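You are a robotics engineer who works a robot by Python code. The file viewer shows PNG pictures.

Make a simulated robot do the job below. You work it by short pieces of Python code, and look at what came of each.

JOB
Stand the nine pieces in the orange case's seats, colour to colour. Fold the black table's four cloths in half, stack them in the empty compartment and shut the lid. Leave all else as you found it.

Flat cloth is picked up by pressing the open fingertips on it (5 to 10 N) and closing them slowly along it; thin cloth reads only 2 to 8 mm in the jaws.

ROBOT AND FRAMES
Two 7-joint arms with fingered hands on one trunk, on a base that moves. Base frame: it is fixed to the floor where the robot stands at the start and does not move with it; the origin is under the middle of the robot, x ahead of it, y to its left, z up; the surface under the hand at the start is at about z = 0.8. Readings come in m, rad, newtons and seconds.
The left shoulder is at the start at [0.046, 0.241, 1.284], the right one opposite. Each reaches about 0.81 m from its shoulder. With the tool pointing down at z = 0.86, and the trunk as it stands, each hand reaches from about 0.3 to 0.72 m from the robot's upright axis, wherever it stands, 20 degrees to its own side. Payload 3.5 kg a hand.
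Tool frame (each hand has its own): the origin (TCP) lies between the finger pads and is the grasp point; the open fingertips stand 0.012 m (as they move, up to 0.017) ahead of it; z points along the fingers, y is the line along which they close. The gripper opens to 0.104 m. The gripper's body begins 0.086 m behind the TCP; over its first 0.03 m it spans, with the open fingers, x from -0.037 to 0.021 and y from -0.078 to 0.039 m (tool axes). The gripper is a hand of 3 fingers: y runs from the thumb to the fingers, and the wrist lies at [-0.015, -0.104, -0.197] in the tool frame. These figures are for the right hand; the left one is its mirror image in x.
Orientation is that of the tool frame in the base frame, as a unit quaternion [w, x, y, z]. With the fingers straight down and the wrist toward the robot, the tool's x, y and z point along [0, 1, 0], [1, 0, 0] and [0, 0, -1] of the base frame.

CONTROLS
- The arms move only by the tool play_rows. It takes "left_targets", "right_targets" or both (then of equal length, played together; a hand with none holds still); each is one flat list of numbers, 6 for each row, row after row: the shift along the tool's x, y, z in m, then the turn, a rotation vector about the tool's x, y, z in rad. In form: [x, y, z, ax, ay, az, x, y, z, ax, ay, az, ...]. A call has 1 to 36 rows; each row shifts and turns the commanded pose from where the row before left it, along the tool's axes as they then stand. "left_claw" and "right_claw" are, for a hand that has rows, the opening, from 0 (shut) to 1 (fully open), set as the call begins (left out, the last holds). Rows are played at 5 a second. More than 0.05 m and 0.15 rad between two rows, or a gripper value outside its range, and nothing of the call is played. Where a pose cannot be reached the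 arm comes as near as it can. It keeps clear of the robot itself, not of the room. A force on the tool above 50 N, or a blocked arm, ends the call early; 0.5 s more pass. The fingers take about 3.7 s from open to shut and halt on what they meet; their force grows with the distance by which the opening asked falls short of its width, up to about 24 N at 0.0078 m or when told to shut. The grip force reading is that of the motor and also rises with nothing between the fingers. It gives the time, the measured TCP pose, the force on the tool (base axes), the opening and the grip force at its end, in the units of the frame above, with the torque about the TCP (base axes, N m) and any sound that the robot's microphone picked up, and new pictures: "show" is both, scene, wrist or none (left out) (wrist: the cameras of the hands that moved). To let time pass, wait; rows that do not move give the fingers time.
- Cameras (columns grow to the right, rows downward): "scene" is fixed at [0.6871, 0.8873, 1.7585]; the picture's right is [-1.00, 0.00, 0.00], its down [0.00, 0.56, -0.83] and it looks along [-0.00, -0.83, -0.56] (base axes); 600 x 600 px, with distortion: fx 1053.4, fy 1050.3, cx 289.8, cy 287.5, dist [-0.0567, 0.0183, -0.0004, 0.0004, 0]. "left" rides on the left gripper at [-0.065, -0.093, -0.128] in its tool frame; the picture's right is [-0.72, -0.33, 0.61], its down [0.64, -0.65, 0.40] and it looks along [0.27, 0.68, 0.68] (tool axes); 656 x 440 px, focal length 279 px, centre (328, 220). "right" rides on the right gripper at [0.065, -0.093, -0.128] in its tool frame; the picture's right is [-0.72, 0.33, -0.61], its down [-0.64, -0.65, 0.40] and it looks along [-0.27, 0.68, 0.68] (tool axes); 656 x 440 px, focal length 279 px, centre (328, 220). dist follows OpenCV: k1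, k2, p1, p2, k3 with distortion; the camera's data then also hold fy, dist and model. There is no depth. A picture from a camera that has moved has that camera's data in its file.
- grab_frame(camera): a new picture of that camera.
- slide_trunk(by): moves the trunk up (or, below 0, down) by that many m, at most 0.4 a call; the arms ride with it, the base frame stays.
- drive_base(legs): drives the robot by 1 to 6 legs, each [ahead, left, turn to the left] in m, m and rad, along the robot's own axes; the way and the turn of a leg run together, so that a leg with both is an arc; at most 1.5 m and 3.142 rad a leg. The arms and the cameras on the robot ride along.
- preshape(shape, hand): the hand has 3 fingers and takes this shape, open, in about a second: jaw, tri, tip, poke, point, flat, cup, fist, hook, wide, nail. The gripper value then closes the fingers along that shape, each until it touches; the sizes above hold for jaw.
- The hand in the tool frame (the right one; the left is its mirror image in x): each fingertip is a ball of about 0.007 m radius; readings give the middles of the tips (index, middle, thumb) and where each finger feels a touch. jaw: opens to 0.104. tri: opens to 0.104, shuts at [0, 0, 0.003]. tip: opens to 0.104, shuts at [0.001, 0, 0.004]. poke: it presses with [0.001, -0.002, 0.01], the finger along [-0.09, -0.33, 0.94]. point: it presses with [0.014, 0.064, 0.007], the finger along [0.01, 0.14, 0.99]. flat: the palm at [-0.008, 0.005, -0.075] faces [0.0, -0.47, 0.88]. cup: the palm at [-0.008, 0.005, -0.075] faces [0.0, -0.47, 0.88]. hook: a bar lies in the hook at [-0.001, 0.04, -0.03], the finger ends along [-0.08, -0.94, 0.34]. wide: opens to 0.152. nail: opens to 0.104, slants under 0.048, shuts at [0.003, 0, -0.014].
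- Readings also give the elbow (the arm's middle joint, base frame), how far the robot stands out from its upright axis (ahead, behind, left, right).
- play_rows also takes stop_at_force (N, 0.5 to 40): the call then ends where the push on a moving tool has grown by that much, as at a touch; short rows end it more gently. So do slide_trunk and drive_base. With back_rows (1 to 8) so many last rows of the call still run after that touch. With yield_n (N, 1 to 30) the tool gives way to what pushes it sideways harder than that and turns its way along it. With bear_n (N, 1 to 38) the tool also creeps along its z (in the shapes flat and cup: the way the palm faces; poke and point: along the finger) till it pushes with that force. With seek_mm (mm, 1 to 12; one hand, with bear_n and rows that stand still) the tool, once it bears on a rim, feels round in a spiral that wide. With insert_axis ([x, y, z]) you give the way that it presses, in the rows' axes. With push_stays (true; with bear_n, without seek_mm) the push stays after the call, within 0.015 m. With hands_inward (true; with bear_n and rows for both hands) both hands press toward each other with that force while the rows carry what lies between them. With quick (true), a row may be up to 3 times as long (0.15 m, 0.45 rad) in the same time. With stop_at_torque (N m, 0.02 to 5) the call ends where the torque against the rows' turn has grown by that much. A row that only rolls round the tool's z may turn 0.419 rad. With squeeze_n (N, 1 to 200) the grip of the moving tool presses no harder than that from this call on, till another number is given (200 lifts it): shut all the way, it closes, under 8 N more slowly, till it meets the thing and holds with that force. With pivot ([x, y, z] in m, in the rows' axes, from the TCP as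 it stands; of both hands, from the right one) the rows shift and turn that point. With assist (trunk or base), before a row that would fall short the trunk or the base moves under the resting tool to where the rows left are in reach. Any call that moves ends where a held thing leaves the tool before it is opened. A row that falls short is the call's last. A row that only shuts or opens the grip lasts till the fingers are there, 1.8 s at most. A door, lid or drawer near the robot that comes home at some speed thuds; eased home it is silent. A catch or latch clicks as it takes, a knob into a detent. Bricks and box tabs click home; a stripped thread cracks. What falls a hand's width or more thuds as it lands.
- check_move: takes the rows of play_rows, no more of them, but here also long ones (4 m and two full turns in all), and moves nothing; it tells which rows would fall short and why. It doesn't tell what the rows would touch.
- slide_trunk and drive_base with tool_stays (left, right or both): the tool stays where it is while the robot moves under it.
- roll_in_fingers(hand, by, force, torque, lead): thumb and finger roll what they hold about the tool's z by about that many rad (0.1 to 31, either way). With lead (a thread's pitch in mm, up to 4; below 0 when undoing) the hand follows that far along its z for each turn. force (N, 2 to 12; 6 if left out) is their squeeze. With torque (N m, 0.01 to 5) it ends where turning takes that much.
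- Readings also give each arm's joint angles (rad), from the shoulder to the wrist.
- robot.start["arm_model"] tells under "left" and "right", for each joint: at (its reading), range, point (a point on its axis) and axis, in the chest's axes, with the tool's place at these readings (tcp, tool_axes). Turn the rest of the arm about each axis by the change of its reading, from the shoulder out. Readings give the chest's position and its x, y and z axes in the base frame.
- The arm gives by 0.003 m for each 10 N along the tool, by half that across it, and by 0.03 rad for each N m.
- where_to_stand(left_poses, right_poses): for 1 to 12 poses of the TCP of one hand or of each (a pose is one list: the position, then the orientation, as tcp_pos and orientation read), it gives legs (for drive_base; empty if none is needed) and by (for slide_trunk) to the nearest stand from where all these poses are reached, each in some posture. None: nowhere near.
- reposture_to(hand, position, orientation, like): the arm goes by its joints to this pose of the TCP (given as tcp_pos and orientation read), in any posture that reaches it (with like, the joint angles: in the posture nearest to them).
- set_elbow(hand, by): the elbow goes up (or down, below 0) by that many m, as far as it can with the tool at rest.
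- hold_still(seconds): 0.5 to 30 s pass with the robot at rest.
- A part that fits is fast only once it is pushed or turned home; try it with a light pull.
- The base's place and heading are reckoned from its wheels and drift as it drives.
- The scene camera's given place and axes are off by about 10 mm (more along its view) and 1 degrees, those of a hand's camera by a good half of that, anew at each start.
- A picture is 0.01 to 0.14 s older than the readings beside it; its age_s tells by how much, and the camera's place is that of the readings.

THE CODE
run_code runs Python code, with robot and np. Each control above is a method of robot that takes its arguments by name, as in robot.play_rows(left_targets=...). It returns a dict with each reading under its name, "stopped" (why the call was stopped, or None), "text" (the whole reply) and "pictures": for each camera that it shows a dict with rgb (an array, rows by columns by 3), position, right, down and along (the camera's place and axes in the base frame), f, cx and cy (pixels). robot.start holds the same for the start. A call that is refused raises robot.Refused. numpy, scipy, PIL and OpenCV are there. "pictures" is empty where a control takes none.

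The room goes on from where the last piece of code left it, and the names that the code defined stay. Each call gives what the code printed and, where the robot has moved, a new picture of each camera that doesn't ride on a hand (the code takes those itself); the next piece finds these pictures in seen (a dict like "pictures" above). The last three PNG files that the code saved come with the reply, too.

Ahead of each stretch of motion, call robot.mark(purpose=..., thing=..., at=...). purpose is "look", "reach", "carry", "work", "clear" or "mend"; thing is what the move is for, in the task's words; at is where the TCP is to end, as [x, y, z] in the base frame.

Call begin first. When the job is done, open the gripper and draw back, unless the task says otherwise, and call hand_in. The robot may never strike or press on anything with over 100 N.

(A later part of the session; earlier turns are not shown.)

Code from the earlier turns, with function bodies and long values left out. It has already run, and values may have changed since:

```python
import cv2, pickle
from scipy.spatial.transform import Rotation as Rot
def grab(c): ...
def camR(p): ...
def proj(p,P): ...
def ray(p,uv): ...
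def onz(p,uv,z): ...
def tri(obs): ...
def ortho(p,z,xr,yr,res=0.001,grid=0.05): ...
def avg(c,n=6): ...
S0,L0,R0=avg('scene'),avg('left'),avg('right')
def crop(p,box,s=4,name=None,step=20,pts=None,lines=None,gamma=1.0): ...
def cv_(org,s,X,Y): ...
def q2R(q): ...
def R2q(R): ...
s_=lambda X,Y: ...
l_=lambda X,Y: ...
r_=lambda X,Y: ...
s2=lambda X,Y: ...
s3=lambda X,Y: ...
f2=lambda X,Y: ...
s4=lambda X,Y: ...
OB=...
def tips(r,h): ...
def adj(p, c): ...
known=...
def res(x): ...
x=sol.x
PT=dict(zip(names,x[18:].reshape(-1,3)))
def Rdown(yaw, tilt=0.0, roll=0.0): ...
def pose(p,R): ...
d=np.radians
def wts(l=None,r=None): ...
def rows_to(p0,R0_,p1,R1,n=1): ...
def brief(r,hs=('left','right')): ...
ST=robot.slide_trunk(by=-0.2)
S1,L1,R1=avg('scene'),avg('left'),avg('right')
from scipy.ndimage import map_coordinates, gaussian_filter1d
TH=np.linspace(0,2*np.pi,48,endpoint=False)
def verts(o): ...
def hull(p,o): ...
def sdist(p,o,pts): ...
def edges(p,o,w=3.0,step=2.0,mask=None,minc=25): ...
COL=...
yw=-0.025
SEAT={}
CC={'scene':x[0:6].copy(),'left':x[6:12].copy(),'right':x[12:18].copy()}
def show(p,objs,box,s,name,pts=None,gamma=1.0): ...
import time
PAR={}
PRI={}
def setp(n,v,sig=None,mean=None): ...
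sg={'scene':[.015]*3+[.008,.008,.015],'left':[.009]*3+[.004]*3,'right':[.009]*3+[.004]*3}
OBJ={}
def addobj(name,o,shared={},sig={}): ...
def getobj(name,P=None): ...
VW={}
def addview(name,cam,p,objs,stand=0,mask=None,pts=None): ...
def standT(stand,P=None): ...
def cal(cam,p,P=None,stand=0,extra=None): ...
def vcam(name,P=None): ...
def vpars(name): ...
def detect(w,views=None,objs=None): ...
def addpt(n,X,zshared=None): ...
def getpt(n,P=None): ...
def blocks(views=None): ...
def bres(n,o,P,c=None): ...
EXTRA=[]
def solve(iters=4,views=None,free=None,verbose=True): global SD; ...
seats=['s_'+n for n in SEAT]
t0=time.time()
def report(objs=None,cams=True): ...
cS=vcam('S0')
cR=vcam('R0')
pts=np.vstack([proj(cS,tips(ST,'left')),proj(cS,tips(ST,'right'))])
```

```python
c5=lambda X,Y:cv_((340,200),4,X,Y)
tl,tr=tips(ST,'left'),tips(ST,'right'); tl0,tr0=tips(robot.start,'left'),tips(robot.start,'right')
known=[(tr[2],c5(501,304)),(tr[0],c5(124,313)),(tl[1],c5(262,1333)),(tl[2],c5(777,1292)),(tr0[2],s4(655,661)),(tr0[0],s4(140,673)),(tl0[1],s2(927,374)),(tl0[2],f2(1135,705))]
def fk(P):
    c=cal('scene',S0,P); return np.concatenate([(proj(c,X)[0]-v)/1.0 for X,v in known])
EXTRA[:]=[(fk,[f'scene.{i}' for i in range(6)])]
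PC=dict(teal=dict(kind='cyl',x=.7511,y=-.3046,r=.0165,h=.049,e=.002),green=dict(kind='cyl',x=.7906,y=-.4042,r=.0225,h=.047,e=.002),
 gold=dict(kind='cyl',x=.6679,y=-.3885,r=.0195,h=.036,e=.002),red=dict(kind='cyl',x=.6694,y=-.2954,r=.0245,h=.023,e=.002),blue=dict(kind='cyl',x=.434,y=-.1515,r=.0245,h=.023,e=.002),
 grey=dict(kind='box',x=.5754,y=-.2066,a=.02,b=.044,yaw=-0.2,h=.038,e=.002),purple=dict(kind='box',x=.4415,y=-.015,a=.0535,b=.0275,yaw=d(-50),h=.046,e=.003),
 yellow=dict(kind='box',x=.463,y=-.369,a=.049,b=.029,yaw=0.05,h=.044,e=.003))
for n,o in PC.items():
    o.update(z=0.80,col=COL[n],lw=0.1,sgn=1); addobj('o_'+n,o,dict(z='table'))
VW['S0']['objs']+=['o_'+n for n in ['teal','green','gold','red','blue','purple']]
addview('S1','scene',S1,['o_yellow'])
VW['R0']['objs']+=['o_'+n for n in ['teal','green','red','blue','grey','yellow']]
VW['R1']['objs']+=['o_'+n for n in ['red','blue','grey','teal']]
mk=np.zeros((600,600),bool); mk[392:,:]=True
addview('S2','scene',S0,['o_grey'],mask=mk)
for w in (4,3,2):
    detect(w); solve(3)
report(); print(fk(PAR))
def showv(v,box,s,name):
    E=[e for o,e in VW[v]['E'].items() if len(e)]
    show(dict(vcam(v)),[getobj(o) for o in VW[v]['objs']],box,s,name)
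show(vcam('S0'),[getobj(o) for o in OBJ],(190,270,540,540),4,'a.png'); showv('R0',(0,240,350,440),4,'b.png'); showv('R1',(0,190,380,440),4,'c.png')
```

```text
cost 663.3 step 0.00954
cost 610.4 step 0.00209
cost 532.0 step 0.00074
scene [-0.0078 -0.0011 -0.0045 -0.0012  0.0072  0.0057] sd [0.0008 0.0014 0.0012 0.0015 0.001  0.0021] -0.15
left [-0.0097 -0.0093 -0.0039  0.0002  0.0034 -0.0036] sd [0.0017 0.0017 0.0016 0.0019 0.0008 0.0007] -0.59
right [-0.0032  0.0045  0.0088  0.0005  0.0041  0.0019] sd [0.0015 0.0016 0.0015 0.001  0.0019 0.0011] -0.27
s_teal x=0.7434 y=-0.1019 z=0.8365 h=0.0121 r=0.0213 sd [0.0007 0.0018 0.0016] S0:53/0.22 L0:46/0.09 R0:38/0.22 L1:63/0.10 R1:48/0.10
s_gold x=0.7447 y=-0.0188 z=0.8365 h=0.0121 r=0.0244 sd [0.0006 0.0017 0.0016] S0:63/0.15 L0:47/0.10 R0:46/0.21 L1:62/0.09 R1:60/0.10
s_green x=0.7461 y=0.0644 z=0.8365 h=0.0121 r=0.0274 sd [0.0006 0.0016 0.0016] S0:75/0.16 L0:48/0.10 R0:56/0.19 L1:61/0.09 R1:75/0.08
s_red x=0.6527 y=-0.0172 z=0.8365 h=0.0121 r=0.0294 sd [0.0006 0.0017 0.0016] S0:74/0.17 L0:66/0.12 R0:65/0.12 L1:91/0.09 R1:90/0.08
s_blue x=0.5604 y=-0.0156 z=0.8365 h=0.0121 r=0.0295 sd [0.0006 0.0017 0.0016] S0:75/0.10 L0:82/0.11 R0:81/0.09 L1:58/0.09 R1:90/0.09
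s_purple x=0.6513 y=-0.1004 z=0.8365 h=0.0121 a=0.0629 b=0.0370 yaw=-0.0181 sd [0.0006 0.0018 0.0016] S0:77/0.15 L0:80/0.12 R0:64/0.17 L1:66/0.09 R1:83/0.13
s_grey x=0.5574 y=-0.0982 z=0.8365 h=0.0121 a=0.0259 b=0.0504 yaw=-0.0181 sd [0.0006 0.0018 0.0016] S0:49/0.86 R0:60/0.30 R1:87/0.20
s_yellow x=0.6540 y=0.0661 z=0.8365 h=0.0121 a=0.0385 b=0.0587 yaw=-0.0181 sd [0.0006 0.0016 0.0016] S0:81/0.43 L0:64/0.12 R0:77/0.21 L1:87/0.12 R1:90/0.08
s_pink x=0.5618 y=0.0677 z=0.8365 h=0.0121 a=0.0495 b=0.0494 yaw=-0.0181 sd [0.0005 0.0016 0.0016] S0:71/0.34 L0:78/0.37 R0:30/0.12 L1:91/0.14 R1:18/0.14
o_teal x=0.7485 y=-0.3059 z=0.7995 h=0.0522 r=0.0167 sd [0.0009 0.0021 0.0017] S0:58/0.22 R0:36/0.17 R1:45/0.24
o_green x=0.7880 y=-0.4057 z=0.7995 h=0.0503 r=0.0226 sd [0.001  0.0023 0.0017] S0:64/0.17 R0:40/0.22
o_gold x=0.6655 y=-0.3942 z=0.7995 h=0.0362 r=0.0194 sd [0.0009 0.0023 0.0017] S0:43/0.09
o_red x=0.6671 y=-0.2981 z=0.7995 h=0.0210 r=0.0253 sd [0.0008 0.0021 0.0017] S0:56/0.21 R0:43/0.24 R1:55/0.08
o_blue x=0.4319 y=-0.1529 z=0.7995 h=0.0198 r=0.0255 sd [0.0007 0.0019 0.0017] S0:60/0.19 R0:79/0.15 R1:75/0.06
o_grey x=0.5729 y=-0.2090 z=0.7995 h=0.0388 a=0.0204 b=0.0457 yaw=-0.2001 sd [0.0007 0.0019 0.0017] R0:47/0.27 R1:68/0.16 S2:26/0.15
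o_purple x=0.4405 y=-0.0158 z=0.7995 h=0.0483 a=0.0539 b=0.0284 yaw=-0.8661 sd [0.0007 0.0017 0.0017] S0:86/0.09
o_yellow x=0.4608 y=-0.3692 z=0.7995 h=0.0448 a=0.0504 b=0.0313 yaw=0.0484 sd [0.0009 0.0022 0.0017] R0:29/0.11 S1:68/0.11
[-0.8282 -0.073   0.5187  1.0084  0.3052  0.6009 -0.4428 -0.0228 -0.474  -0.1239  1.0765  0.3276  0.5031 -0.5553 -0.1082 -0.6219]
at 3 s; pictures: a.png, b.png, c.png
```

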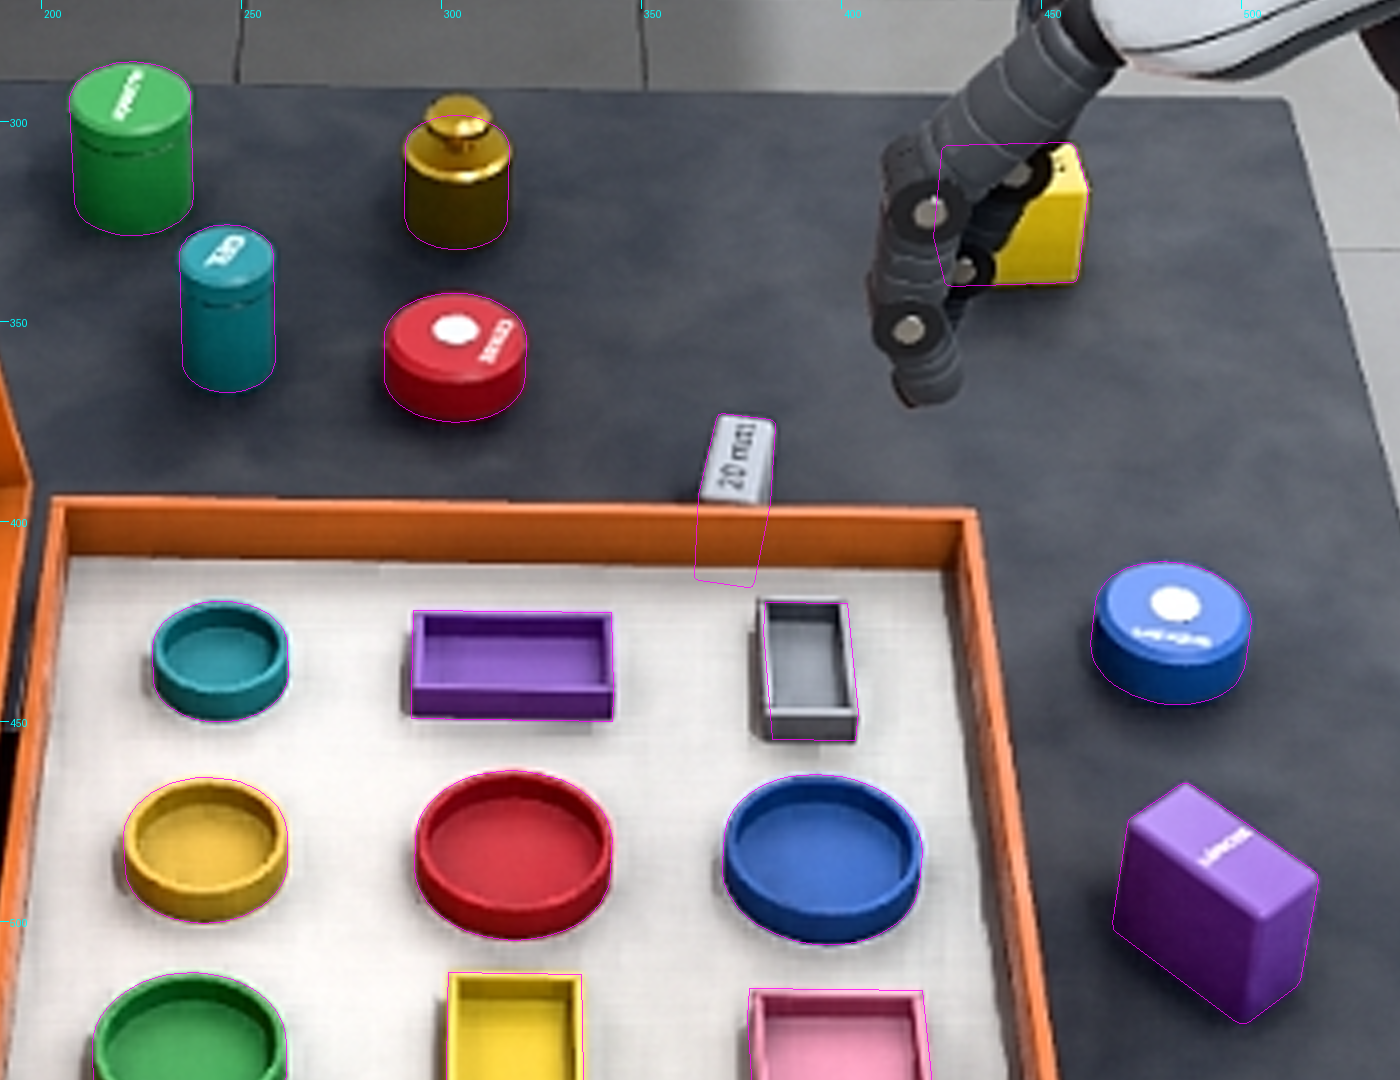

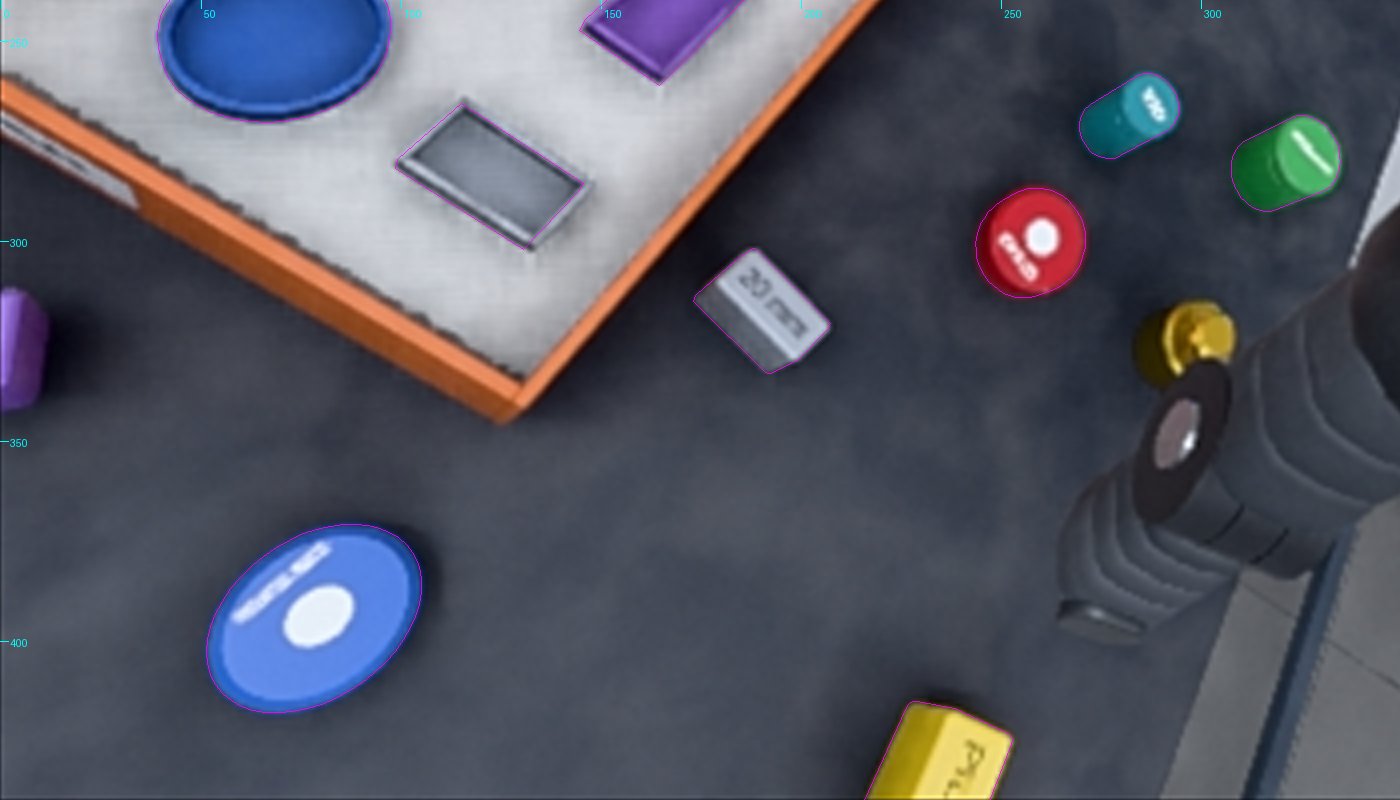

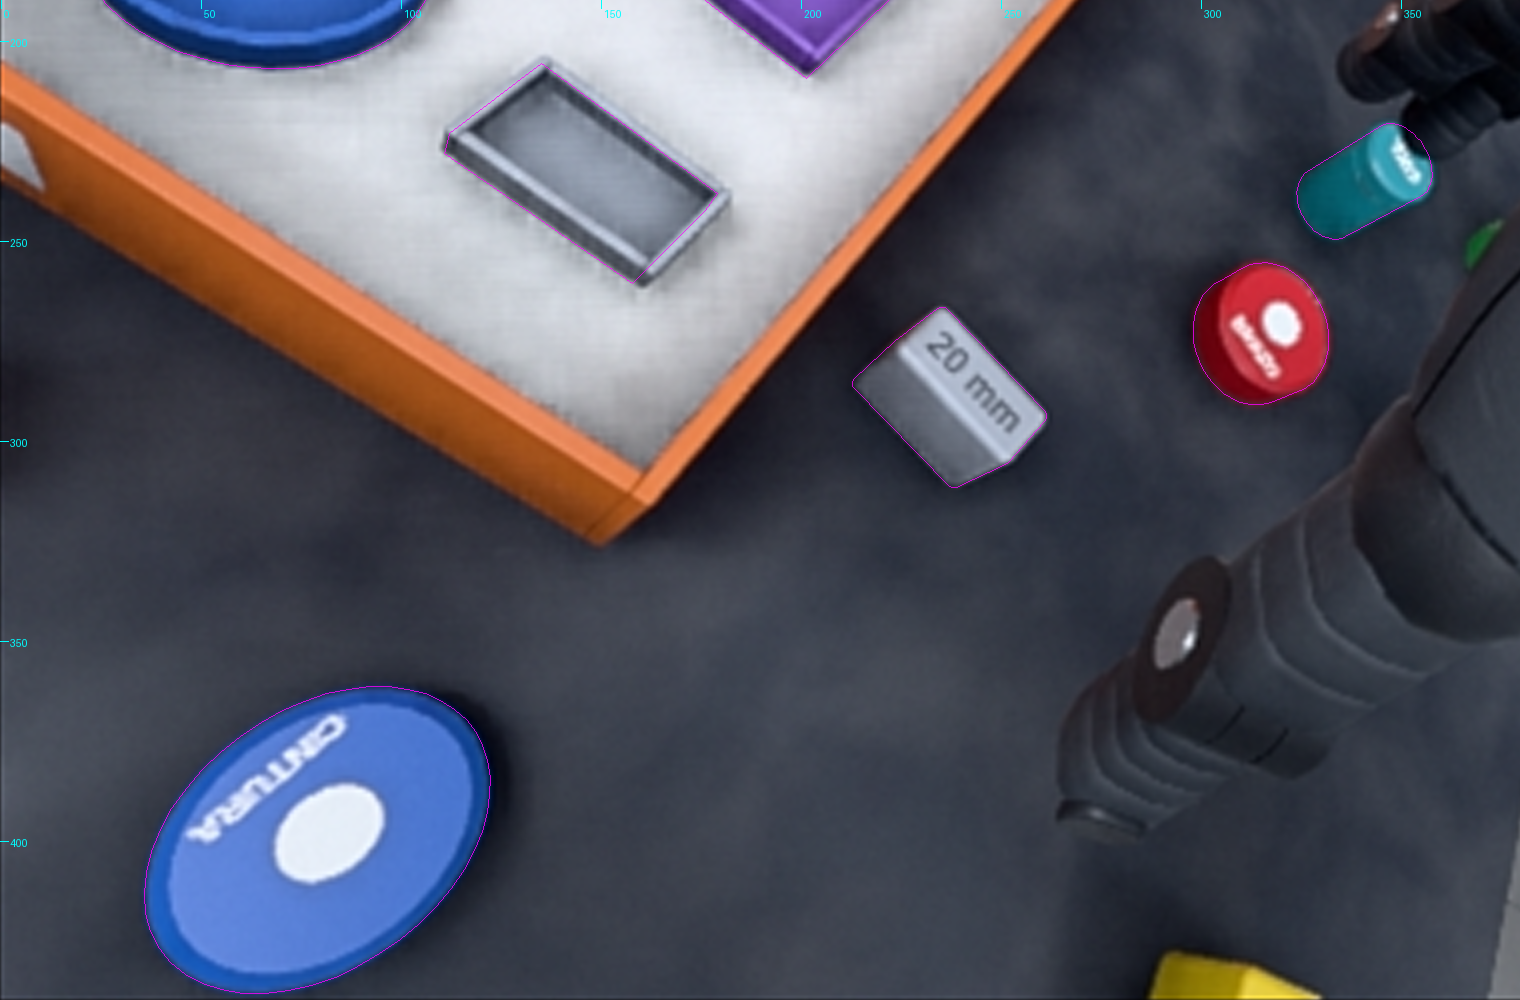

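```python
AM=robot.start['arm_model']
def rodr(w,t):
    K=np.array([[0,-w[2],w[1]],[w[2],0,-w[0]],[-w[1],w[0],0]]); return np.eye(3)+np.sin(t)*K+(1-np.cos(t))*K@K
def fkin(h,q):
    m=AM[h]; R=np.eye(3); t=np.zeros(3); P=[];A=[]
    for i in range(7):
        p=np.array(m['point'][i]); a=np.array(m['axis'][i]); a=a/np.linalg.norm(a)
        P.append(R@p+t); A.append(R@a)
        Ri=rodr(a,q[i]-m['at'][i]); t=t+R@(p-Ri@p); R=R@Ri
    return R@np.array(m['tcp'])+t, R@np.array(m['tool_axes']).T, np.array(P), np.array(A)
def chest(dz,bx=0,by=0,th=0):
    tl=max(0,0.0729-0.8675*dz); Rc=Rot.from_euler('y',tl).as_matrix(); pc=np.array([0.36*np.sin(tl),0,1.2851+dz])
    Rz=Rot.from_euler('z',th).as_matrix(); return Rz@pc+[bx,by,0],Rz@Rc
pc,Rc=chest(-0.2); 
for h in('left','right'):
    p,R,P,A=fkin(h,ST[h+'_joint angles']); print(pc+Rc@p,ST[h+'_tcp_pos'],pc+Rc@P[3],ST[h+'_elbow'], (Rc@R).T@(Rc@(P[5]-p)), (Rc@R).T@(Rc@A[6]))
print(ST['chest axes'],Rc)
def ik(h,p,R,ch,q0=None,margin=0.03,iters=60):
    pc,Rc=ch; pt=Rc.T@(np.array(p)-pc); Rt=Rc.T@R
    rg=np.array(AM[h]['range']); lo,hi=rg[:,0]+margin,rg[:,1]-margin
    q=np.clip(np.array(AM[h]['at'] if q0 is None else q0,float),lo,hi)
    for it in range(iters):
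        pp,RR,P,A=fkin(h,q); e=np.r_[pt-pp,0.3*Rot.from_matrix(Rt@RR.T).as_rotvec()]
        if np.linalg.norm(e)<3e-4: break
        J=np.vstack([np.cross(A,pp-P).T,0.3*A.T]); fr=np.ones(7)
        for k in range(3):
            Jf=J*fr; dq=Jf.T@np.linalg.solve(Jf@Jf.T+4e-4*np.eye(6),e)
            b=((q<=lo+1e-9)&(dq<0))|((q>=hi-1e-9)&(dq>0))
            if not b.any(): break
            fr[b]=0
        dq*=min(1,0.3/(np.abs(dq).max()+1e-9)); q=np.clip(q+dq,lo,hi)
    return q,np.linalg.norm(e),pc+Rc@P[3]
def chk(h,p,R):
    r=robot.check_move(**{h+'_targets':rows_to(ST[h+'_tcp_pos'],q2R(ST[h+'_orientation']),p,R,3)}); return r['text'].split('\n')[0]
tests=[('right','blue',[.432,-.153,.813],[0,30,60,90]),('right','yellow',[.461,-.369,.83],[3,93,-87]),('right','grey',[.573,-.209,.826],[-11]),('right','red',[.667,-.298,.813],[0,-20,20]),
('right','gold',[.666,-.394,.825],[0,-20]),('right','teal',[.749,-.306,.835],[0,-10]),('right','green',[.788,-.406,.835],[-15]),
('right','sgreen',[.746,.064,.88],[25]),('right','sgold',[.745,-.019,.87],[20]),('right','steal',[.743,-.102,.88],[12]),('right','syellow',[.654,.066,.87],[0,90]),('left','purple',[.44,-.016,.83],[-50,-140,40]),('left','spurple',[.651,-.1,.87],[-1,-91]),('left','pink',[.43,.32,.82],[0])]
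for h,n,p,ys in tests:
    for y in ys:
        q,e,el=ik(h,p,Rdown(d(y)),chest(-0.2)); print(n,y,'ik',round(e,3),q.round(2),el.round(2),'|',chk(h,p,Rdown(d(y)))[:150])
```

```text
[0.5236 0.2191 1.0301] [0.5232, 0.2187, 1.0299] [0.3432 0.4258 1.0378] [0.343, 0.426, 1.038] [ 0.0151 -0.1045 -0.1972] [ 0.     -0.6018 -0.7986]
[ 0.5284 -0.2057  1.0175] [0.5281, -0.2058, 1.0184] [ 0.3491 -0.415   1.0272] [0.349, -0.415, 1.0279] [-0.015  -0.1044 -0.1972] [0.     0.6019 0.7986]
[[0.9698, 0.0, -0.2438], [0.0, 1.0, 0.0], [0.2438, 0.0, 0.9698]] [[ 0.9698  0.      0.2439]
 [ 0.      1.      0.    ]
 [-0.2439  0.      0.9698]]
blue 0 ik 0.001 [ 1.21  0.81 -1.26  2.48  0.55 -1.74  1.43] [ 0.3  -0.44  0.96] | every row is in reach
blue 30 ik 0.0 [ 1.13  1.   -1.12  2.45  0.76 -1.29  0.84] [ 0.26 -0.48  0.97] | every row is in reach
blue 60 ik 0.0 [ 1.13  1.05 -1.06  2.28  1.2  -1.06  0.09] [ 0.25 -0.49  0.98] | every row is in reach
blue 90 ik 0.0 [ 1.18  0.96 -1.03  2.06  1.62 -1.19 -0.63] [ 0.27 -0.47  0.98] | every row is in reach
yellow 3 ik 0.0 [ 1.03  1.6  -1.    2.28  0.97 -0.91  0.85] [ 0.13 -0.54  1.08] | every row is in reach
yellow 93 ik 0.0 [ 1.12  1.26 -0.86  1.61  2.   -1.47 -1.37] [ 0.21 -0.52  1.02] | every row is in reach
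yellow -87 ik 0.0 [ 1.77  1.06 -1.7   2.1   1.1  -1.98  2.52] [ 0.28 -0.49  1.07] | every row is in reach
grey -11 ik 0.0 [ 1.32  0.79 -1.15  1.98  0.66 -1.55  1.23] [ 0.32 -0.44  0.98] | every row is in reach
red 0 ik 0.0 [ 1.33  0.81 -1.06  1.49  0.86 -1.15  0.63] [ 0.31 -0.44  0.99] | every row is in reach
red -20 ik 0.0 [ 1.36  0.74 -1.1   1.5   0.68 -1.35  1.04] [ 0.33 -0.43  0.99] | every row is in reach
red 20 ik 0.0 [ 1.33  0.82 -1.02  1.38  1.15 -1.04  0.12] [ 0.31 -0.44  0.99] | every row is in reach
gold 0 ik 0.0 [ 1.33  0.94 -0.99  1.36  1.04 -1.07  0.36] [ 0.29 -0.47  1.  ] | every row is in reach
gold -20 ik 0.0 [ 1.34  0.9  -1.02  1.42  0.8  -1.23  0.83] [ 0.3  -0.46  1.  ] | every row is in reach
teal 0 ik 0.0 [ 1.51  0.54 -1.04  0.92  0.94 -1.07  0.32] [ 0.37 -0.37  1.01] | every row is in reach
teal -10 ik 0.0 [ 1.51  0.52 -1.07  0.95  0.82 -1.13  0.57] [ 0.37 -0.37  1.01] | every row is in reach
green -15 ik 0.014 [ 1.7   0.3  -1.06  0.1   1.04 -0.85  0.07] [ 0.39 -0.33  1.05] | right hand would fall short: row 3 (row 3: the arm is stretched; short by 0.019 m and 0.017 rad; the last pose is in reach with the trunk moved by -0.
sgreen 25 ik 0.021 [ 1.78 -0.37 -1.19  0.07  1.14 -0.91  0.04] [ 0.39 -0.14  1.07] | right hand would fall short: row 3 (row 3: the arm is stretched; short by 0.025 m and 0.035 rad; the last pose is in reach with the trunk moved by -0.
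sgold 20 ik 0.0 [ 1.66 -0.05 -1.12  0.6   0.95 -1.06  0.27] [ 0.41 -0.2   1.05] | every row is in reach
steal 12 ik 0.0 [ 1.62  0.21 -1.11  0.91  0.89 -1.18  0.44] [ 0.4  -0.28  1.03] | every row is in reach
syellow 0 ik 0.0 [ 1.62 -0.1  -1.27  1.06  0.66 -1.44  1.09] [ 0.4  -0.18  1.03] | every row is in reach
syellow 90 ik 0.012 [ 1.76 -0.3  -1.    0.12  1.59 -1.32 -1.24] [ 0.4  -0.15  1.07] | right hand would fall short: row 3 (row 3: the arm is stretched; short by 0.013 m and 0.052 rad; the last pose is in reach with the trunk moved by -0.
purple -50 ik 0.0 [ 1.36  0.44 -1.3   2.15  0.83 -1.35  0.72] [0.37 0.35 0.96] | every row is in reach
purple -140 ik 0.0 [ 1.43  0.21 -1.2   1.46  1.78 -1.59 -1.23] [0.39 0.28 0.98] | every row is in reach
purple 40 ik 0.0 [ 1.81 -0.04 -1.74  1.83  1.16 -1.96  2.54] [0.41 0.2  1.07] | every row is in reach
spurple -1 ik 0.0 [ 1.65 -0.21 -1.31  0.91  0.7  -1.39  1.09] [0.39 0.15 1.04] | every row is in reach
spurple -91 ik 0.024 [ 1.77 -0.37 -1.01  0.06  1.59 -1.29 -1.24] [0.39 0.14 1.06] | left hand would fall short: row 3 (row 3: the arm is stretched; short by 0.025 m and 0.105 rad; the last pose is in reach with the trunk moved by -0.1
pink 0 ik 0.0 [ 1.06  1.54 -1.08  2.47  0.76 -1.08  1.14] [0.14 0.54 1.07] | every row is in reach
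at 3 s; pictures: scene
```

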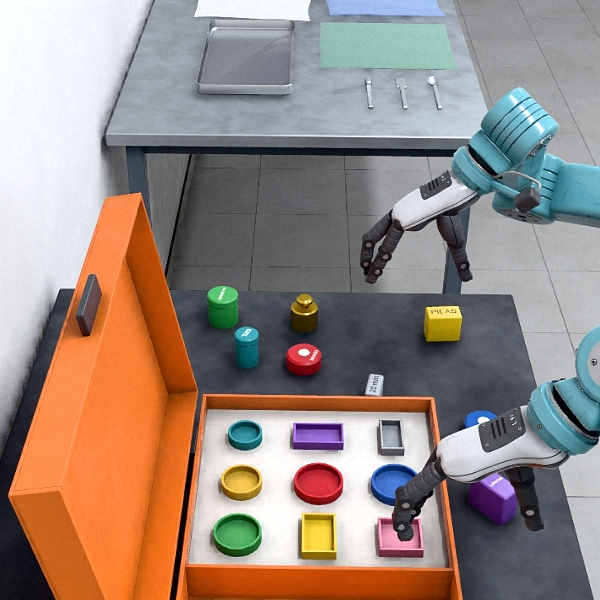

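```python
from scipy.spatial.transform import Slerp
def cur(h): return np.array(ST[h+'_tcp_pos']),q2R(ST[h+'_orientation'])
def dense(start,wps,blend=0.04):
    P=[np.array(start[0],float)]+[np.array(w[0],float) for w in wps]; Rs=[start[1]]
    for w in wps: Rs.append(w[1] if len(w)>1 and w[1] is not None else Rs[-1])
    P=np.array(P); n=len(P)-1
    rot=Rot.from_matrix(np.array(Rs)); sl=Slerp(np.arange(n+1),rot)
    L=np.linalg.norm(np.diff(P,axis=0),axis=1)
    lin=lambda u: P[min(int(u),n-1)]+(u-min(int(u),n-1))*(P[min(int(u),n-1)+1]-P[min(int(u),n-1)])
    U=np.linspace(0,n,200*n+1); X=np.array([lin(u) for u in U])
    for k in range(1,n):
        b=wps[k-1][2] if len(wps[k-1])>2 else blend
        if b<=0 or min(L[k-1],L[k])<1e-5: continue
        a0=min(b/L[k-1],0.5 if k>1 else 0.9); a1=min(b/L[k],0.5 if k<n-1 else 0.9)
        A,B=lin(k-a0),lin(k+a1); m=(U>=k-a0)&(U<=k+a1); u=U[m]
        t=np.where(u<k,0.5*(u-(k-a0))/a0,0.5+0.5*(u-k)/a1)[:,None]
        X[m]=(1-t)**2*A+2*t*(1-t)*P[k]+t*t*B
    return X,sl(U)
def plen(X,Rr,vmax,wmax):
    ds=np.maximum(np.linalg.norm(np.diff(X,axis=0),axis=1)/vmax,(Rr[:-1].inv()*Rr[1:]).magnitude()/wmax)+1e-9
    return np.r_[0,np.cumsum(ds)]
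def profile(N,ramp=2.0):
    t=(np.arange(N)+0.5); v=np.minimum(1,np.minimum(t,N-t)/ramp+0.1); return np.cumsum(v)/v.sum(),v.sum()
def sample(start,wps,vmax=0.045,wmax=0.135,N=None,blend=0.04):
    X,Rr=dense(start,wps,blend); s=plen(X,Rr,vmax,wmax)
    n=max(1,int(np.ceil(s[-1])))
    while profile(n)[1]<s[-1]: n+=1
    if N: n=max(n,N)
    f=profile(n)[0]*s[-1]; sl=Slerp(s,Rr)
    return [(np.array([np.interp(u,s,X[:,k]) for k in range(3)]),sl(min(u,s[-1])).as_matrix()) for u in f]
def torows(start,poses):
    p,R=start; out=[]
    for p1,R1 in poses:
        out+=list(R.T@(p1-p))+list(Rot.from_matrix(R.T@R1).as_rotvec()); p,R=p1,R1
    return [float(v) for v in out]
def play(poses,claw=None,check=True,quiet=False,**kw):
    global ST
    a={h+'_targets':torows(cur(h),ps) for h,ps in poses.items()}
    if check:
        t=robot.check_move(**a)['text']
        if 'short' in t or 'every row' not in t: print('CHECK:',t); raise RuntimeError('not in reach')
    for h,c in (claw or {}).items(): a[h+'_claw']=float(c)
    ST=robot.play_rows(**a,**kw)
    if not quiet:
        for h,ps in poses.items():
            p,R=cur(h); print(f"{h} n={len(ps)} t={ST['t']} stop={ST['stopped']} p={p} err={(p-ps[-1][0])*1000} rot={Rot.from_matrix(R@ps[-1][1].T).as_rotvec()} F={ST[h+'_force']} w={ST[h+'_grip_width']} g={ST[h+'_gripper_force']}")
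        ex=[l for l in ST['text'].split('\n') if not any(l.startswith(k) for k in ('t:','left_tcp','right_tcp','left_ori','right_ori','left_force:','right_force:','left_wrist','right_wrist','left_grip','right_grip','left_shape','right_shape','left_fingertips','right_fingertips','left_joint','right_joint','left_elbow','right_elbow','trunk tr','robot x','stands out','chest'))]
        if ex: print('   ',ex)
    return ST
def go(wps,claw=None,vmax=0.045,wmax=0.135,N=None,blend=0.04,dry=False,**kw):
    n=max(len(sample(cur(h),w,vmax,wmax,N,blend)) for h,w in wps.items())
    poses={h:sample(cur(h),w,vmax,wmax,n,blend) for h,w in wps.items()}
    if dry:
        print(n,robot.check_move(**{h+'_targets':torows(cur(h),ps) for h,ps in poses.items()})['text']); return poses
    return play(poses,claw,**kw)
def mark(purpose,thing,at): robot.mark(purpose=purpose,thing=thing,at=[float(v) for v in at])
print(onz(vcam('L0'),[f2(920,878),f2(957,855),f2(975,878)],0.84))
tgt=[0.42,0.32,0.915]
go({'left':[(tgt,Rdown(d(-20)))]},dry=True)
mark('reach','pink piece',tgt)
go({'left':[(tgt,Rdown(d(-20)))]},claw={'left':0.7})
print(ST['left_fingertips'],ST['left_joint angles'])
L2=avg('left'); S2=avg('scene'); crop(L2,(0,0,656,440),2,'a.png',50)
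```

```text
[[0.4307 0.3323 0.84  ]
 [0.4331 0.2996 0.84  ]
 [0.4184 0.2968 0.84  ]]
6 every row is in reach
left fingertips at the last pose, as now bent (base frame): [[0.472, 0.295, 0.911], [0.479, 0.311, 0.91], [0.365, 0.341, 0.913]]
left n=6 t=4.7 stop=None p=[0.4198 0.3209 0.9151] err=[-0.2  0.9  0.1] rot=[-0.0016 -0.0011 -0.0019] F=[0.1, 0.4, 0.3] w=0.0751 g=0.1
    ["left joints allow a turn about the tool's z of: [3.665, -0.175]"]
[[-0.0063, 0.0426, 0.004], [0.0114, 0.043, 0.0035], [0.0, -0.0439, 0.0034]] [1.035, 1.717, -0.703, 2.429, 1.412, -0.963, 0.501]
at 5 s; pictures: scene, a.png
```

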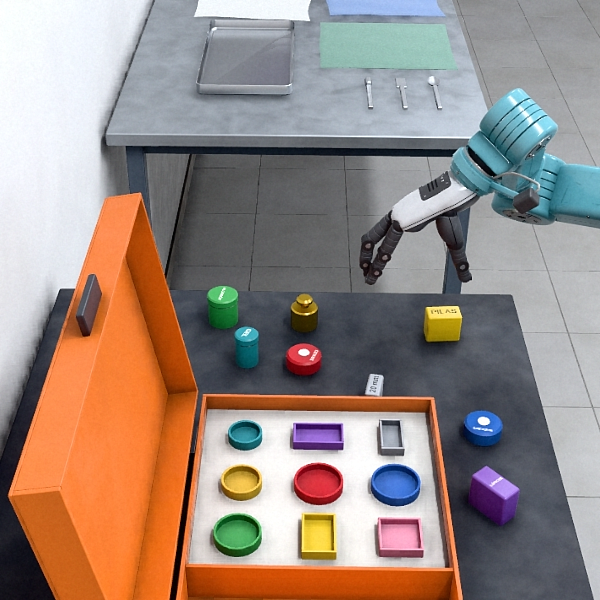

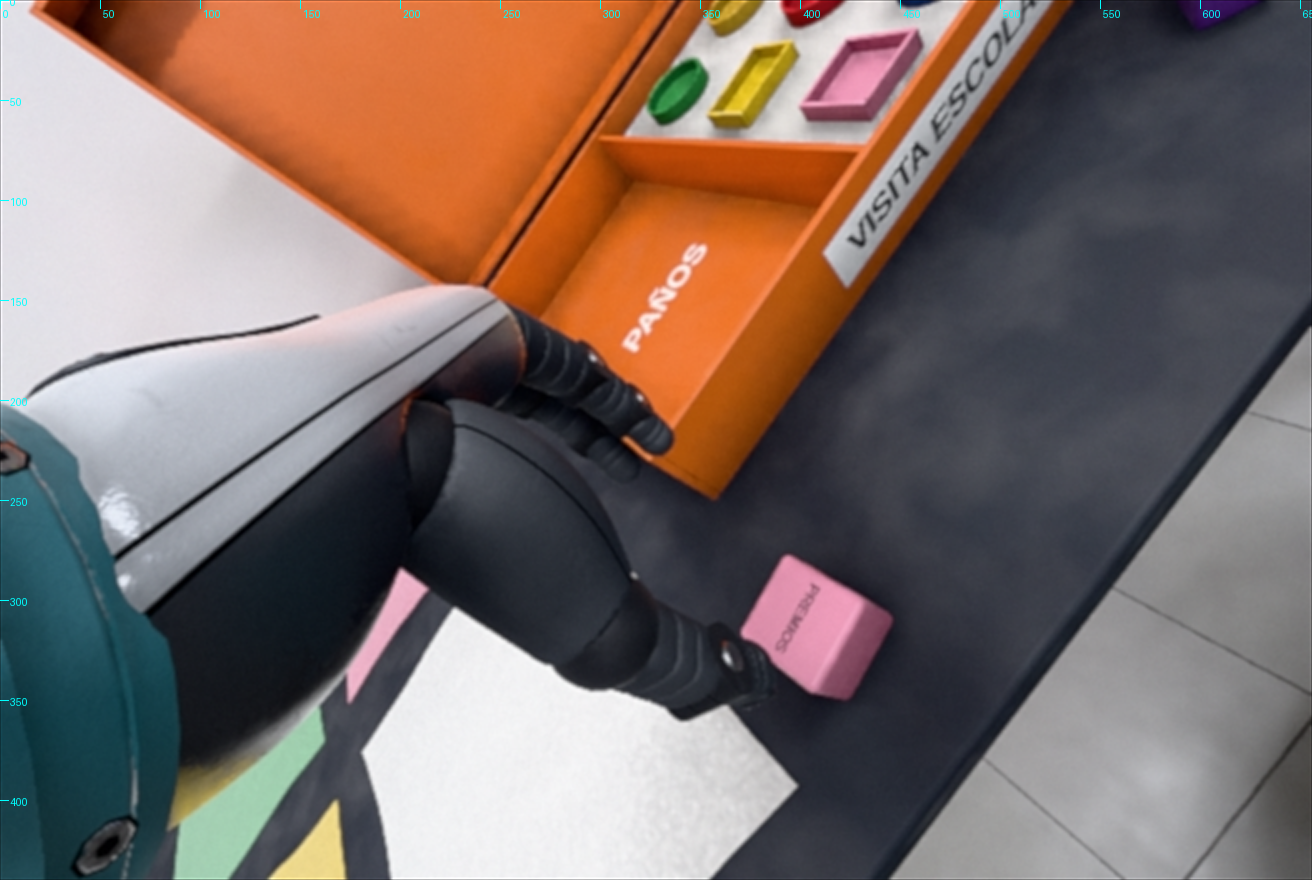

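```python
c=cal('left',L2)
print(onz(c,[f2(788,552),f2(858,595),f2(808,693)],0.84), onz(c,[f2(895,619),f2(848,701)],0.80))
addobj('o_pink',dict(kind='box',x=.412,y=.318,z=.8,a=.04,b=.04,h=.04,yaw=0.15,e=.003,col=COL['pink'],lw=0.1),dict(z='table'))
def fingermask(p,polys):
    m=np.zeros(p['rgb'].shape[:2],np.uint8)
    for P in polys: cv2.fillPoly(m,[np.round(np.array(P)).astype(np.int32)],1)
    return m>0
addview('L2','left',L2,['s_green','s_yellow','s_pink','o_pink'],mask=fingermask(L2,[[(355,312),(385,318),(396,340),(392,360),(355,360)]]))
VW['L0']['objs'].append('o_pink')
# grey seat on the grid
def grid(P):
    g=lambda n:np.array([P[f's_{n}.x'],P[f's_{n}.y']])
    G=np.array([[g(n) for n in row] for row in (('teal','gold','green'),('purple','red','yellow'),('grey','blue','pink'))])
    c,s=np.cos(P['caseyaw']),np.sin(P['caseyaw']); ex=np.array([c,s]); ey=np.array([-s,c])
    M=np.array([[G[1,1]+(1-i)*P['pitchx']*ex+(j-1)*P['pitchy']*ey for j in range(3)] for i in range(3)])
    return (G-M).ravel()/0.0001
setp('pitchx',0.0922,0.01); setp('pitchy',0.0832,0.01)
EXTRA.append((grid,['pitchx','pitchy','caseyaw']+[f's_{n}.{k}' for n in SEAT for k in 'xy']))
for v in VW.values():
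    if 's_grey' in v['objs']: v['objs'].remove('s_grey')
PAR['s_grey.a']=0.029;PAR['s_grey.b']=0.054;PAR['s_grey.x']=0.559;PAR['s_grey.y']=-0.0988
for w in (8,5,3,2):
    detect(w,['L2','L0'],None if w<4 else ['o_pink']); solve(3)
report(['o_pink']+seats); print(PAR['pitchx'],PAR['pitchy'])
showv('L2',(300,0,500,380),3,'a.png')
```

```text
[[0.4268 0.3076 0.84  ]
 [0.3937 0.3045 0.84  ]
 [0.388  0.3434 0.84  ]] [[0.3928 0.3054 0.8   ]
 [0.3892 0.3438 0.8   ]]
cost 478.2 step 0.01917
cost 466.4 step 0.00668
cost 480.6 step 0.00121
cost 484.0 step 0.00064
scene [-0.0077 -0.001  -0.0046 -0.0012  0.0073  0.0056] sd [0.0008 0.0014 0.0011 0.0015 0.001  0.0018] -0.13
left [-0.0106 -0.0083 -0.0038  0.0003  0.003  -0.0039] sd [0.0014 0.0014 0.0015 0.0018 0.0007 0.0007] -0.59
right [-0.003   0.0037  0.0088  0.0011  0.0048  0.0022] sd [0.0015 0.0015 0.0015 0.001  0.0019 0.0011] -0.26
o_pink x=0.4093 y=0.3258 z=0.7990 h=0.0379 a=0.0399 b=0.0411 yaw=0.1067 sd [0.0011 0.0013 0.0017] L2:74/0.08
s_teal x=0.7434 y=-0.1026 z=0.8362 h=0.0120 r=0.0214 sd [0.0006 0.0018 0.0016] S0:53/0.22 L0:46/0.08 R0:38/0.23 L1:63/0.12 R1:48/0.09
s_gold x=0.7448 y=-0.0193 z=0.8362 h=0.0120 r=0.0245 sd [0.0006 0.0017 0.0016] S0:63/0.16 L0:47/0.10 R0:46/0.20 L1:62/0.11 R1:60/0.10
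s_green x=0.7462 y=0.0640 z=0.8362 h=0.0120 r=0.0275 sd [0.0006 0.0016 0.0016] S0:75/0.15 L0:48/0.09 R0:56/0.18 L1:61/0.10 R1:75/0.07 L2:50/0.08
s_red x=0.6526 y=-0.0177 z=0.8362 h=0.0120 r=0.0294 sd [0.0005 0.0017 0.0016] S0:74/0.16 L0:66/0.13 R0:65/0.12 L1:91/0.10 R1:90/0.07
s_blue x=0.5603 y=-0.0162 z=0.8362 h=0.0120 r=0.0296 sd [0.0005 0.0017 0.0016] S0:75/0.09 L0:82/0.11 R0:81/0.09 L1:58/0.09 R1:90/0.10
s_purple x=0.6512 y=-0.1011 z=0.8362 h=0.0120 a=0.0629 b=0.0371 yaw=-0.0167 sd [0.0006 0.0018 0.0016] S0:77/0.14 L0:80/0.11 R0:64/0.16 L1:66/0.10 R1:83/0.12
s_grey x=0.5589 y=-0.0995 z=0.8362 h=0.0120 a=0.0290 b=0.0540 yaw=-0.0167 sd [0.0006 0.0018 0.0016] 
s_yellow x=0.6540 y=0.0656 z=0.8362 h=0.0120 a=0.0386 b=0.0588 yaw=-0.0167 sd [0.0005 0.0015 0.0016] S0:81/0.39 L0:64/0.11 R0:77/0.20 L1:87/0.11 R1:90/0.08 L2:71/0.06
s_pink x=0.5617 y=0.0672 z=0.8362 h=0.0120 a=0.0495 b=0.0493 yaw=-0.0167 sd [0.0005 0.0015 0.0016] S0:71/0.30 L0:78/0.39 R0:30/0.13 L1:91/0.17 R1:18/0.18 L2:90/0.20
0.09224690717926833 0.08334379861657712
at 5 s; pictures: a.png
```

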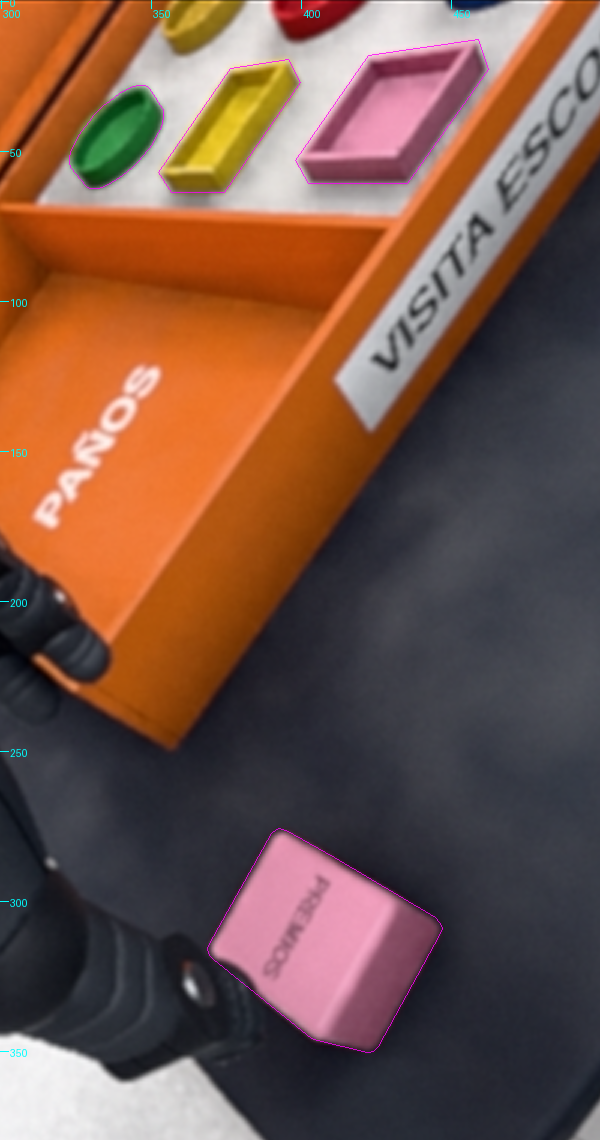

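```python
o=getobj('o_pink'); Rg=Rdown(o['yaw'])
pg=np.array([o['x'],o['y'],o['z']+0.029])-Rg@np.array([0.0012,0,0])
w=[(pg+[0,0,0.035],Rg,0.02),(pg,Rg)]
go({'left':w},dry=True,vmax=0.025)
print(ik('left',pg,Rg,chest(-0.2),ST['left_joint angles']))
print(ik('left',pg,Rdown(o['yaw']-np.pi/2),chest(-0.2),ST['left_joint angles']))
```

```text
7 left hand would fall short: row 3, 4, 5 (row 3: joint 4 at its end (1 is at the shoulder); short by 0.005 m and 0.035 rad; the last pose is in reach with the trunk moved by 0.05 m; with assist the robot looks for a place from which the rows are in reach)
left fingertips at the last pose, as now bent (base frame): [[0.453, 0.323, 0.823], [0.451, 0.34, 0.823], [0.365, 0.32, 0.825]]
(array([ 0.9497,  1.5632, -0.9551,  2.4833,  0.7911, -1.1348,  1.2076]), np.float64(0.017603437517411936), array([0.1365, 0.5419, 1.0713]))
(array([ 0.9812,  1.4669, -0.8689,  1.9916,  2.0197, -1.1455, -1.1146]), np.float64(3.895759123649087e-05), array([0.1566, 0.5382, 1.0532]))
at 5 s; pictures: scene
```

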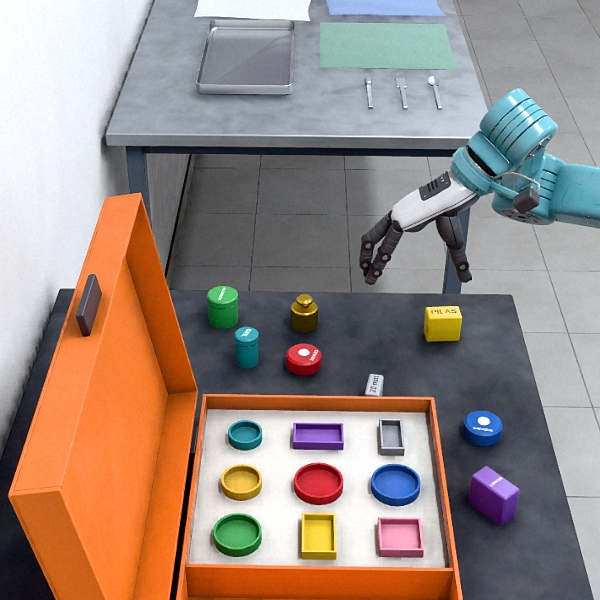

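```python
Rg=Rdown(o['yaw']-np.pi/2)
pg=np.array([o['x'],o['y'],o['z']+0.029])-Rg@np.array([0.0012,0,0])
mark('reach','pink piece',pg)
go({'left':[(pg+[0,0,0.035],Rg,0.012),(pg,Rg)]},claw={'left':0.58},vmax=0.02)
print(ST['left_fingertips'],ST['left_joint angles'])
L3=avg('left')
show(cal('left',L3),[getobj('o_pink')],(200,150,500,420),4,'a.png',pts=proj(cal('left',L3),tips(ST,'left')))
```

```text
left n=12 t=7.5 stop=None p=[0.4077 0.3253 0.8275] err=[-0.3935 -0.4147 -0.547 ] rot=[0.0018 0.0041 0.0013] F=[0.0, 0.5, 0.1] w=0.0614 g=0.0
    ["left joints allow a turn about the tool's z of: [2.618, -1.222]"]
[[-0.0059, 0.0369, 0.0039], [0.0114, 0.0371, 0.0033], [0.0008, -0.0383, 0.0033]] [0.934, 1.468, -0.82, 1.995, 2.016, -1.152, -1.11]
at 7 s; pictures: scene, a.png
```

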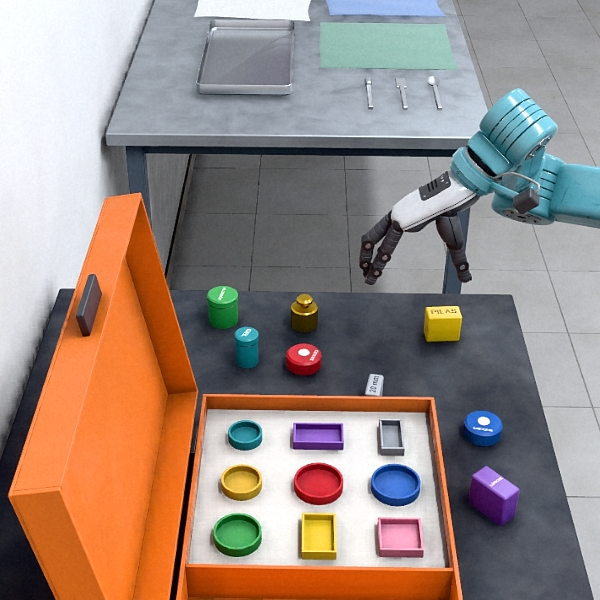

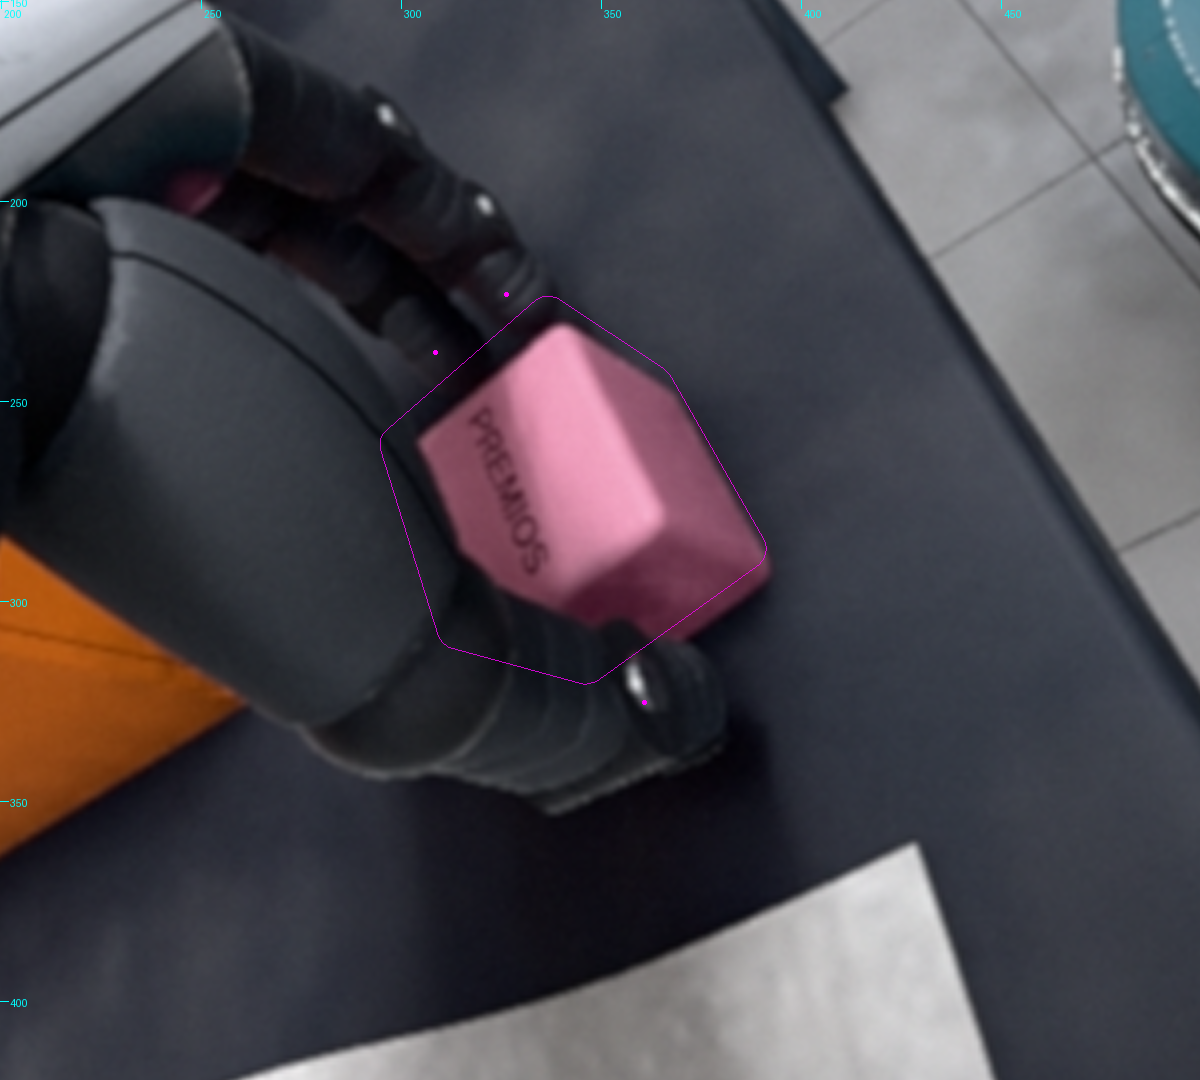

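```python
def handmask(h,p,st,grow=0.0):
    c=cal(h,p); P0,R=np.array(st[h+'_tcp_pos']),q2R(st[h+'_orientation']); T=np.array(st[h+'_fingertips'])
    m=np.zeros(p['rgb'].shape[:2],np.uint8); sx=1 if h=='right' else -1
    def cap(a,ra,b,rb):
        for t in np.linspace(0,1,14):
            X=P0+R@(np.array(a)*(1-t)+np.array(b)*t); r=ra*(1-t)+rb*t+grow
            dd=(X-c['position'])@camR(c)[2]; uv=proj(c,X)[0]
            cv2.circle(m,(int(round(uv[0])),int(round(uv[1]))),int(r*c['f']/dd),1,-1)
    t=T[2]; mid=np.array([t[0]-0.001*sx,0.62*t[1]-0.016,-0.038]); base=np.array([-0.002*sx,-0.031,-0.075])
    cap(t,0.0105,mid,0.0125); cap(mid,0.0145,base,0.019)
    return m>0
mk=handmask('left',L3,ST)
q=dict(L3); q['rgb']=L3['rgb'].copy(); q['rgb'][mk,1]+=50; crop(q,(0,0,656,440),2,'b.png',50)
addview('L3','left',L3,['o_pink'],mask=mk)
VW['L3']['pts']['wc1']=cv_((200,150),4,917,842); VW['L2']['pts']['wc1']=f2(798,785); addpt('wc1',onz(vcam('L2'),f2(798,785),0.8)[0])
for w in (9,5,3,2):
    detect(w,['L3']); solve(3)
detect(2); solve(3)
report(['o_pink','s_pink','s_teal']); print(getpt('wc1'),{v:np.array([PAR[f'v{v}.{i}'] for i in range(6)]) for v in VW if VW[v]['cam']!='scene'})
showv('L3',(200,150,500,420),4,'a.png')
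```

```text
cost 497.2 step 0.00094
cost 497.4 step 0.0001
cost 497.4 step 0.0001
cost 497.4 step 0.0001
cost 508.7 step 0.00268
scene [-0.0086 -0.0008 -0.0038 -0.0017  0.0061  0.0045] sd [0.0008 0.0014 0.0009 0.0014 0.0009 0.0014] -0.12
left [-0.0112 -0.0086 -0.0016 -0.0026  0.0024 -0.0037] sd [0.0013 0.0013 0.0013 0.001  0.0006 0.0006] -0.56
right [-0.0035  0.0038  0.0096  0.0003  0.0022  0.0012] sd [0.0014 0.0015 0.0014 0.0009 0.0014 0.0008] -0.24
o_pink x=0.4125 y=0.3276 z=0.8005 h=0.0354 a=0.0415 b=0.0411 yaw=0.1065 sd [0.0005 0.0006 0.0014] L0:10/0.27 L2:75/0.10 L3:50/0.18
s_pink x=0.5624 y=0.0694 z=0.8381 h=0.0119 a=0.0493 b=0.0492 yaw=-0.0177 sd [0.0004 0.001  0.0012] S0:71/0.26 L0:78/0.47 R0:31/0.12 L1:90/0.16 R1:18/0.16 L2:90/0.20
s_teal x=0.7436 y=-0.1002 z=0.8381 h=0.0119 r=0.0213 sd [0.0006 0.0012 0.0012] S0:52/0.24 L0:46/0.08 R0:38/0.23 L1:63/0.12 R1:48/0.09
[0.3882 0.3849 0.8008] {'L0': array([-0.0005, -0.0002, -0.0001,  0.0002, -0.    ,  0.    ]), 'R0': array([ 0.0004,  0.0001,  0.0003,  0.0002,  0.0003, -0.    ]), 'L1': array([ 0.0005, -0.0001, -0.0004, -0.0001,  0.0003, -0.0002]), 'R1': array([-0.0005,  0.    , -0.0002, -0.0002, -0.0003,  0.0001]), 'L2': array([-0.0004,  0.0002,  0.0003, -0.    , -0.    ,  0.0002]), 'L3': array([ 0.0003, -0.    ,  0.0002, -0.    , -0.0002, -0.    ])}
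at 7 s; pictures: b.png, a.png
```

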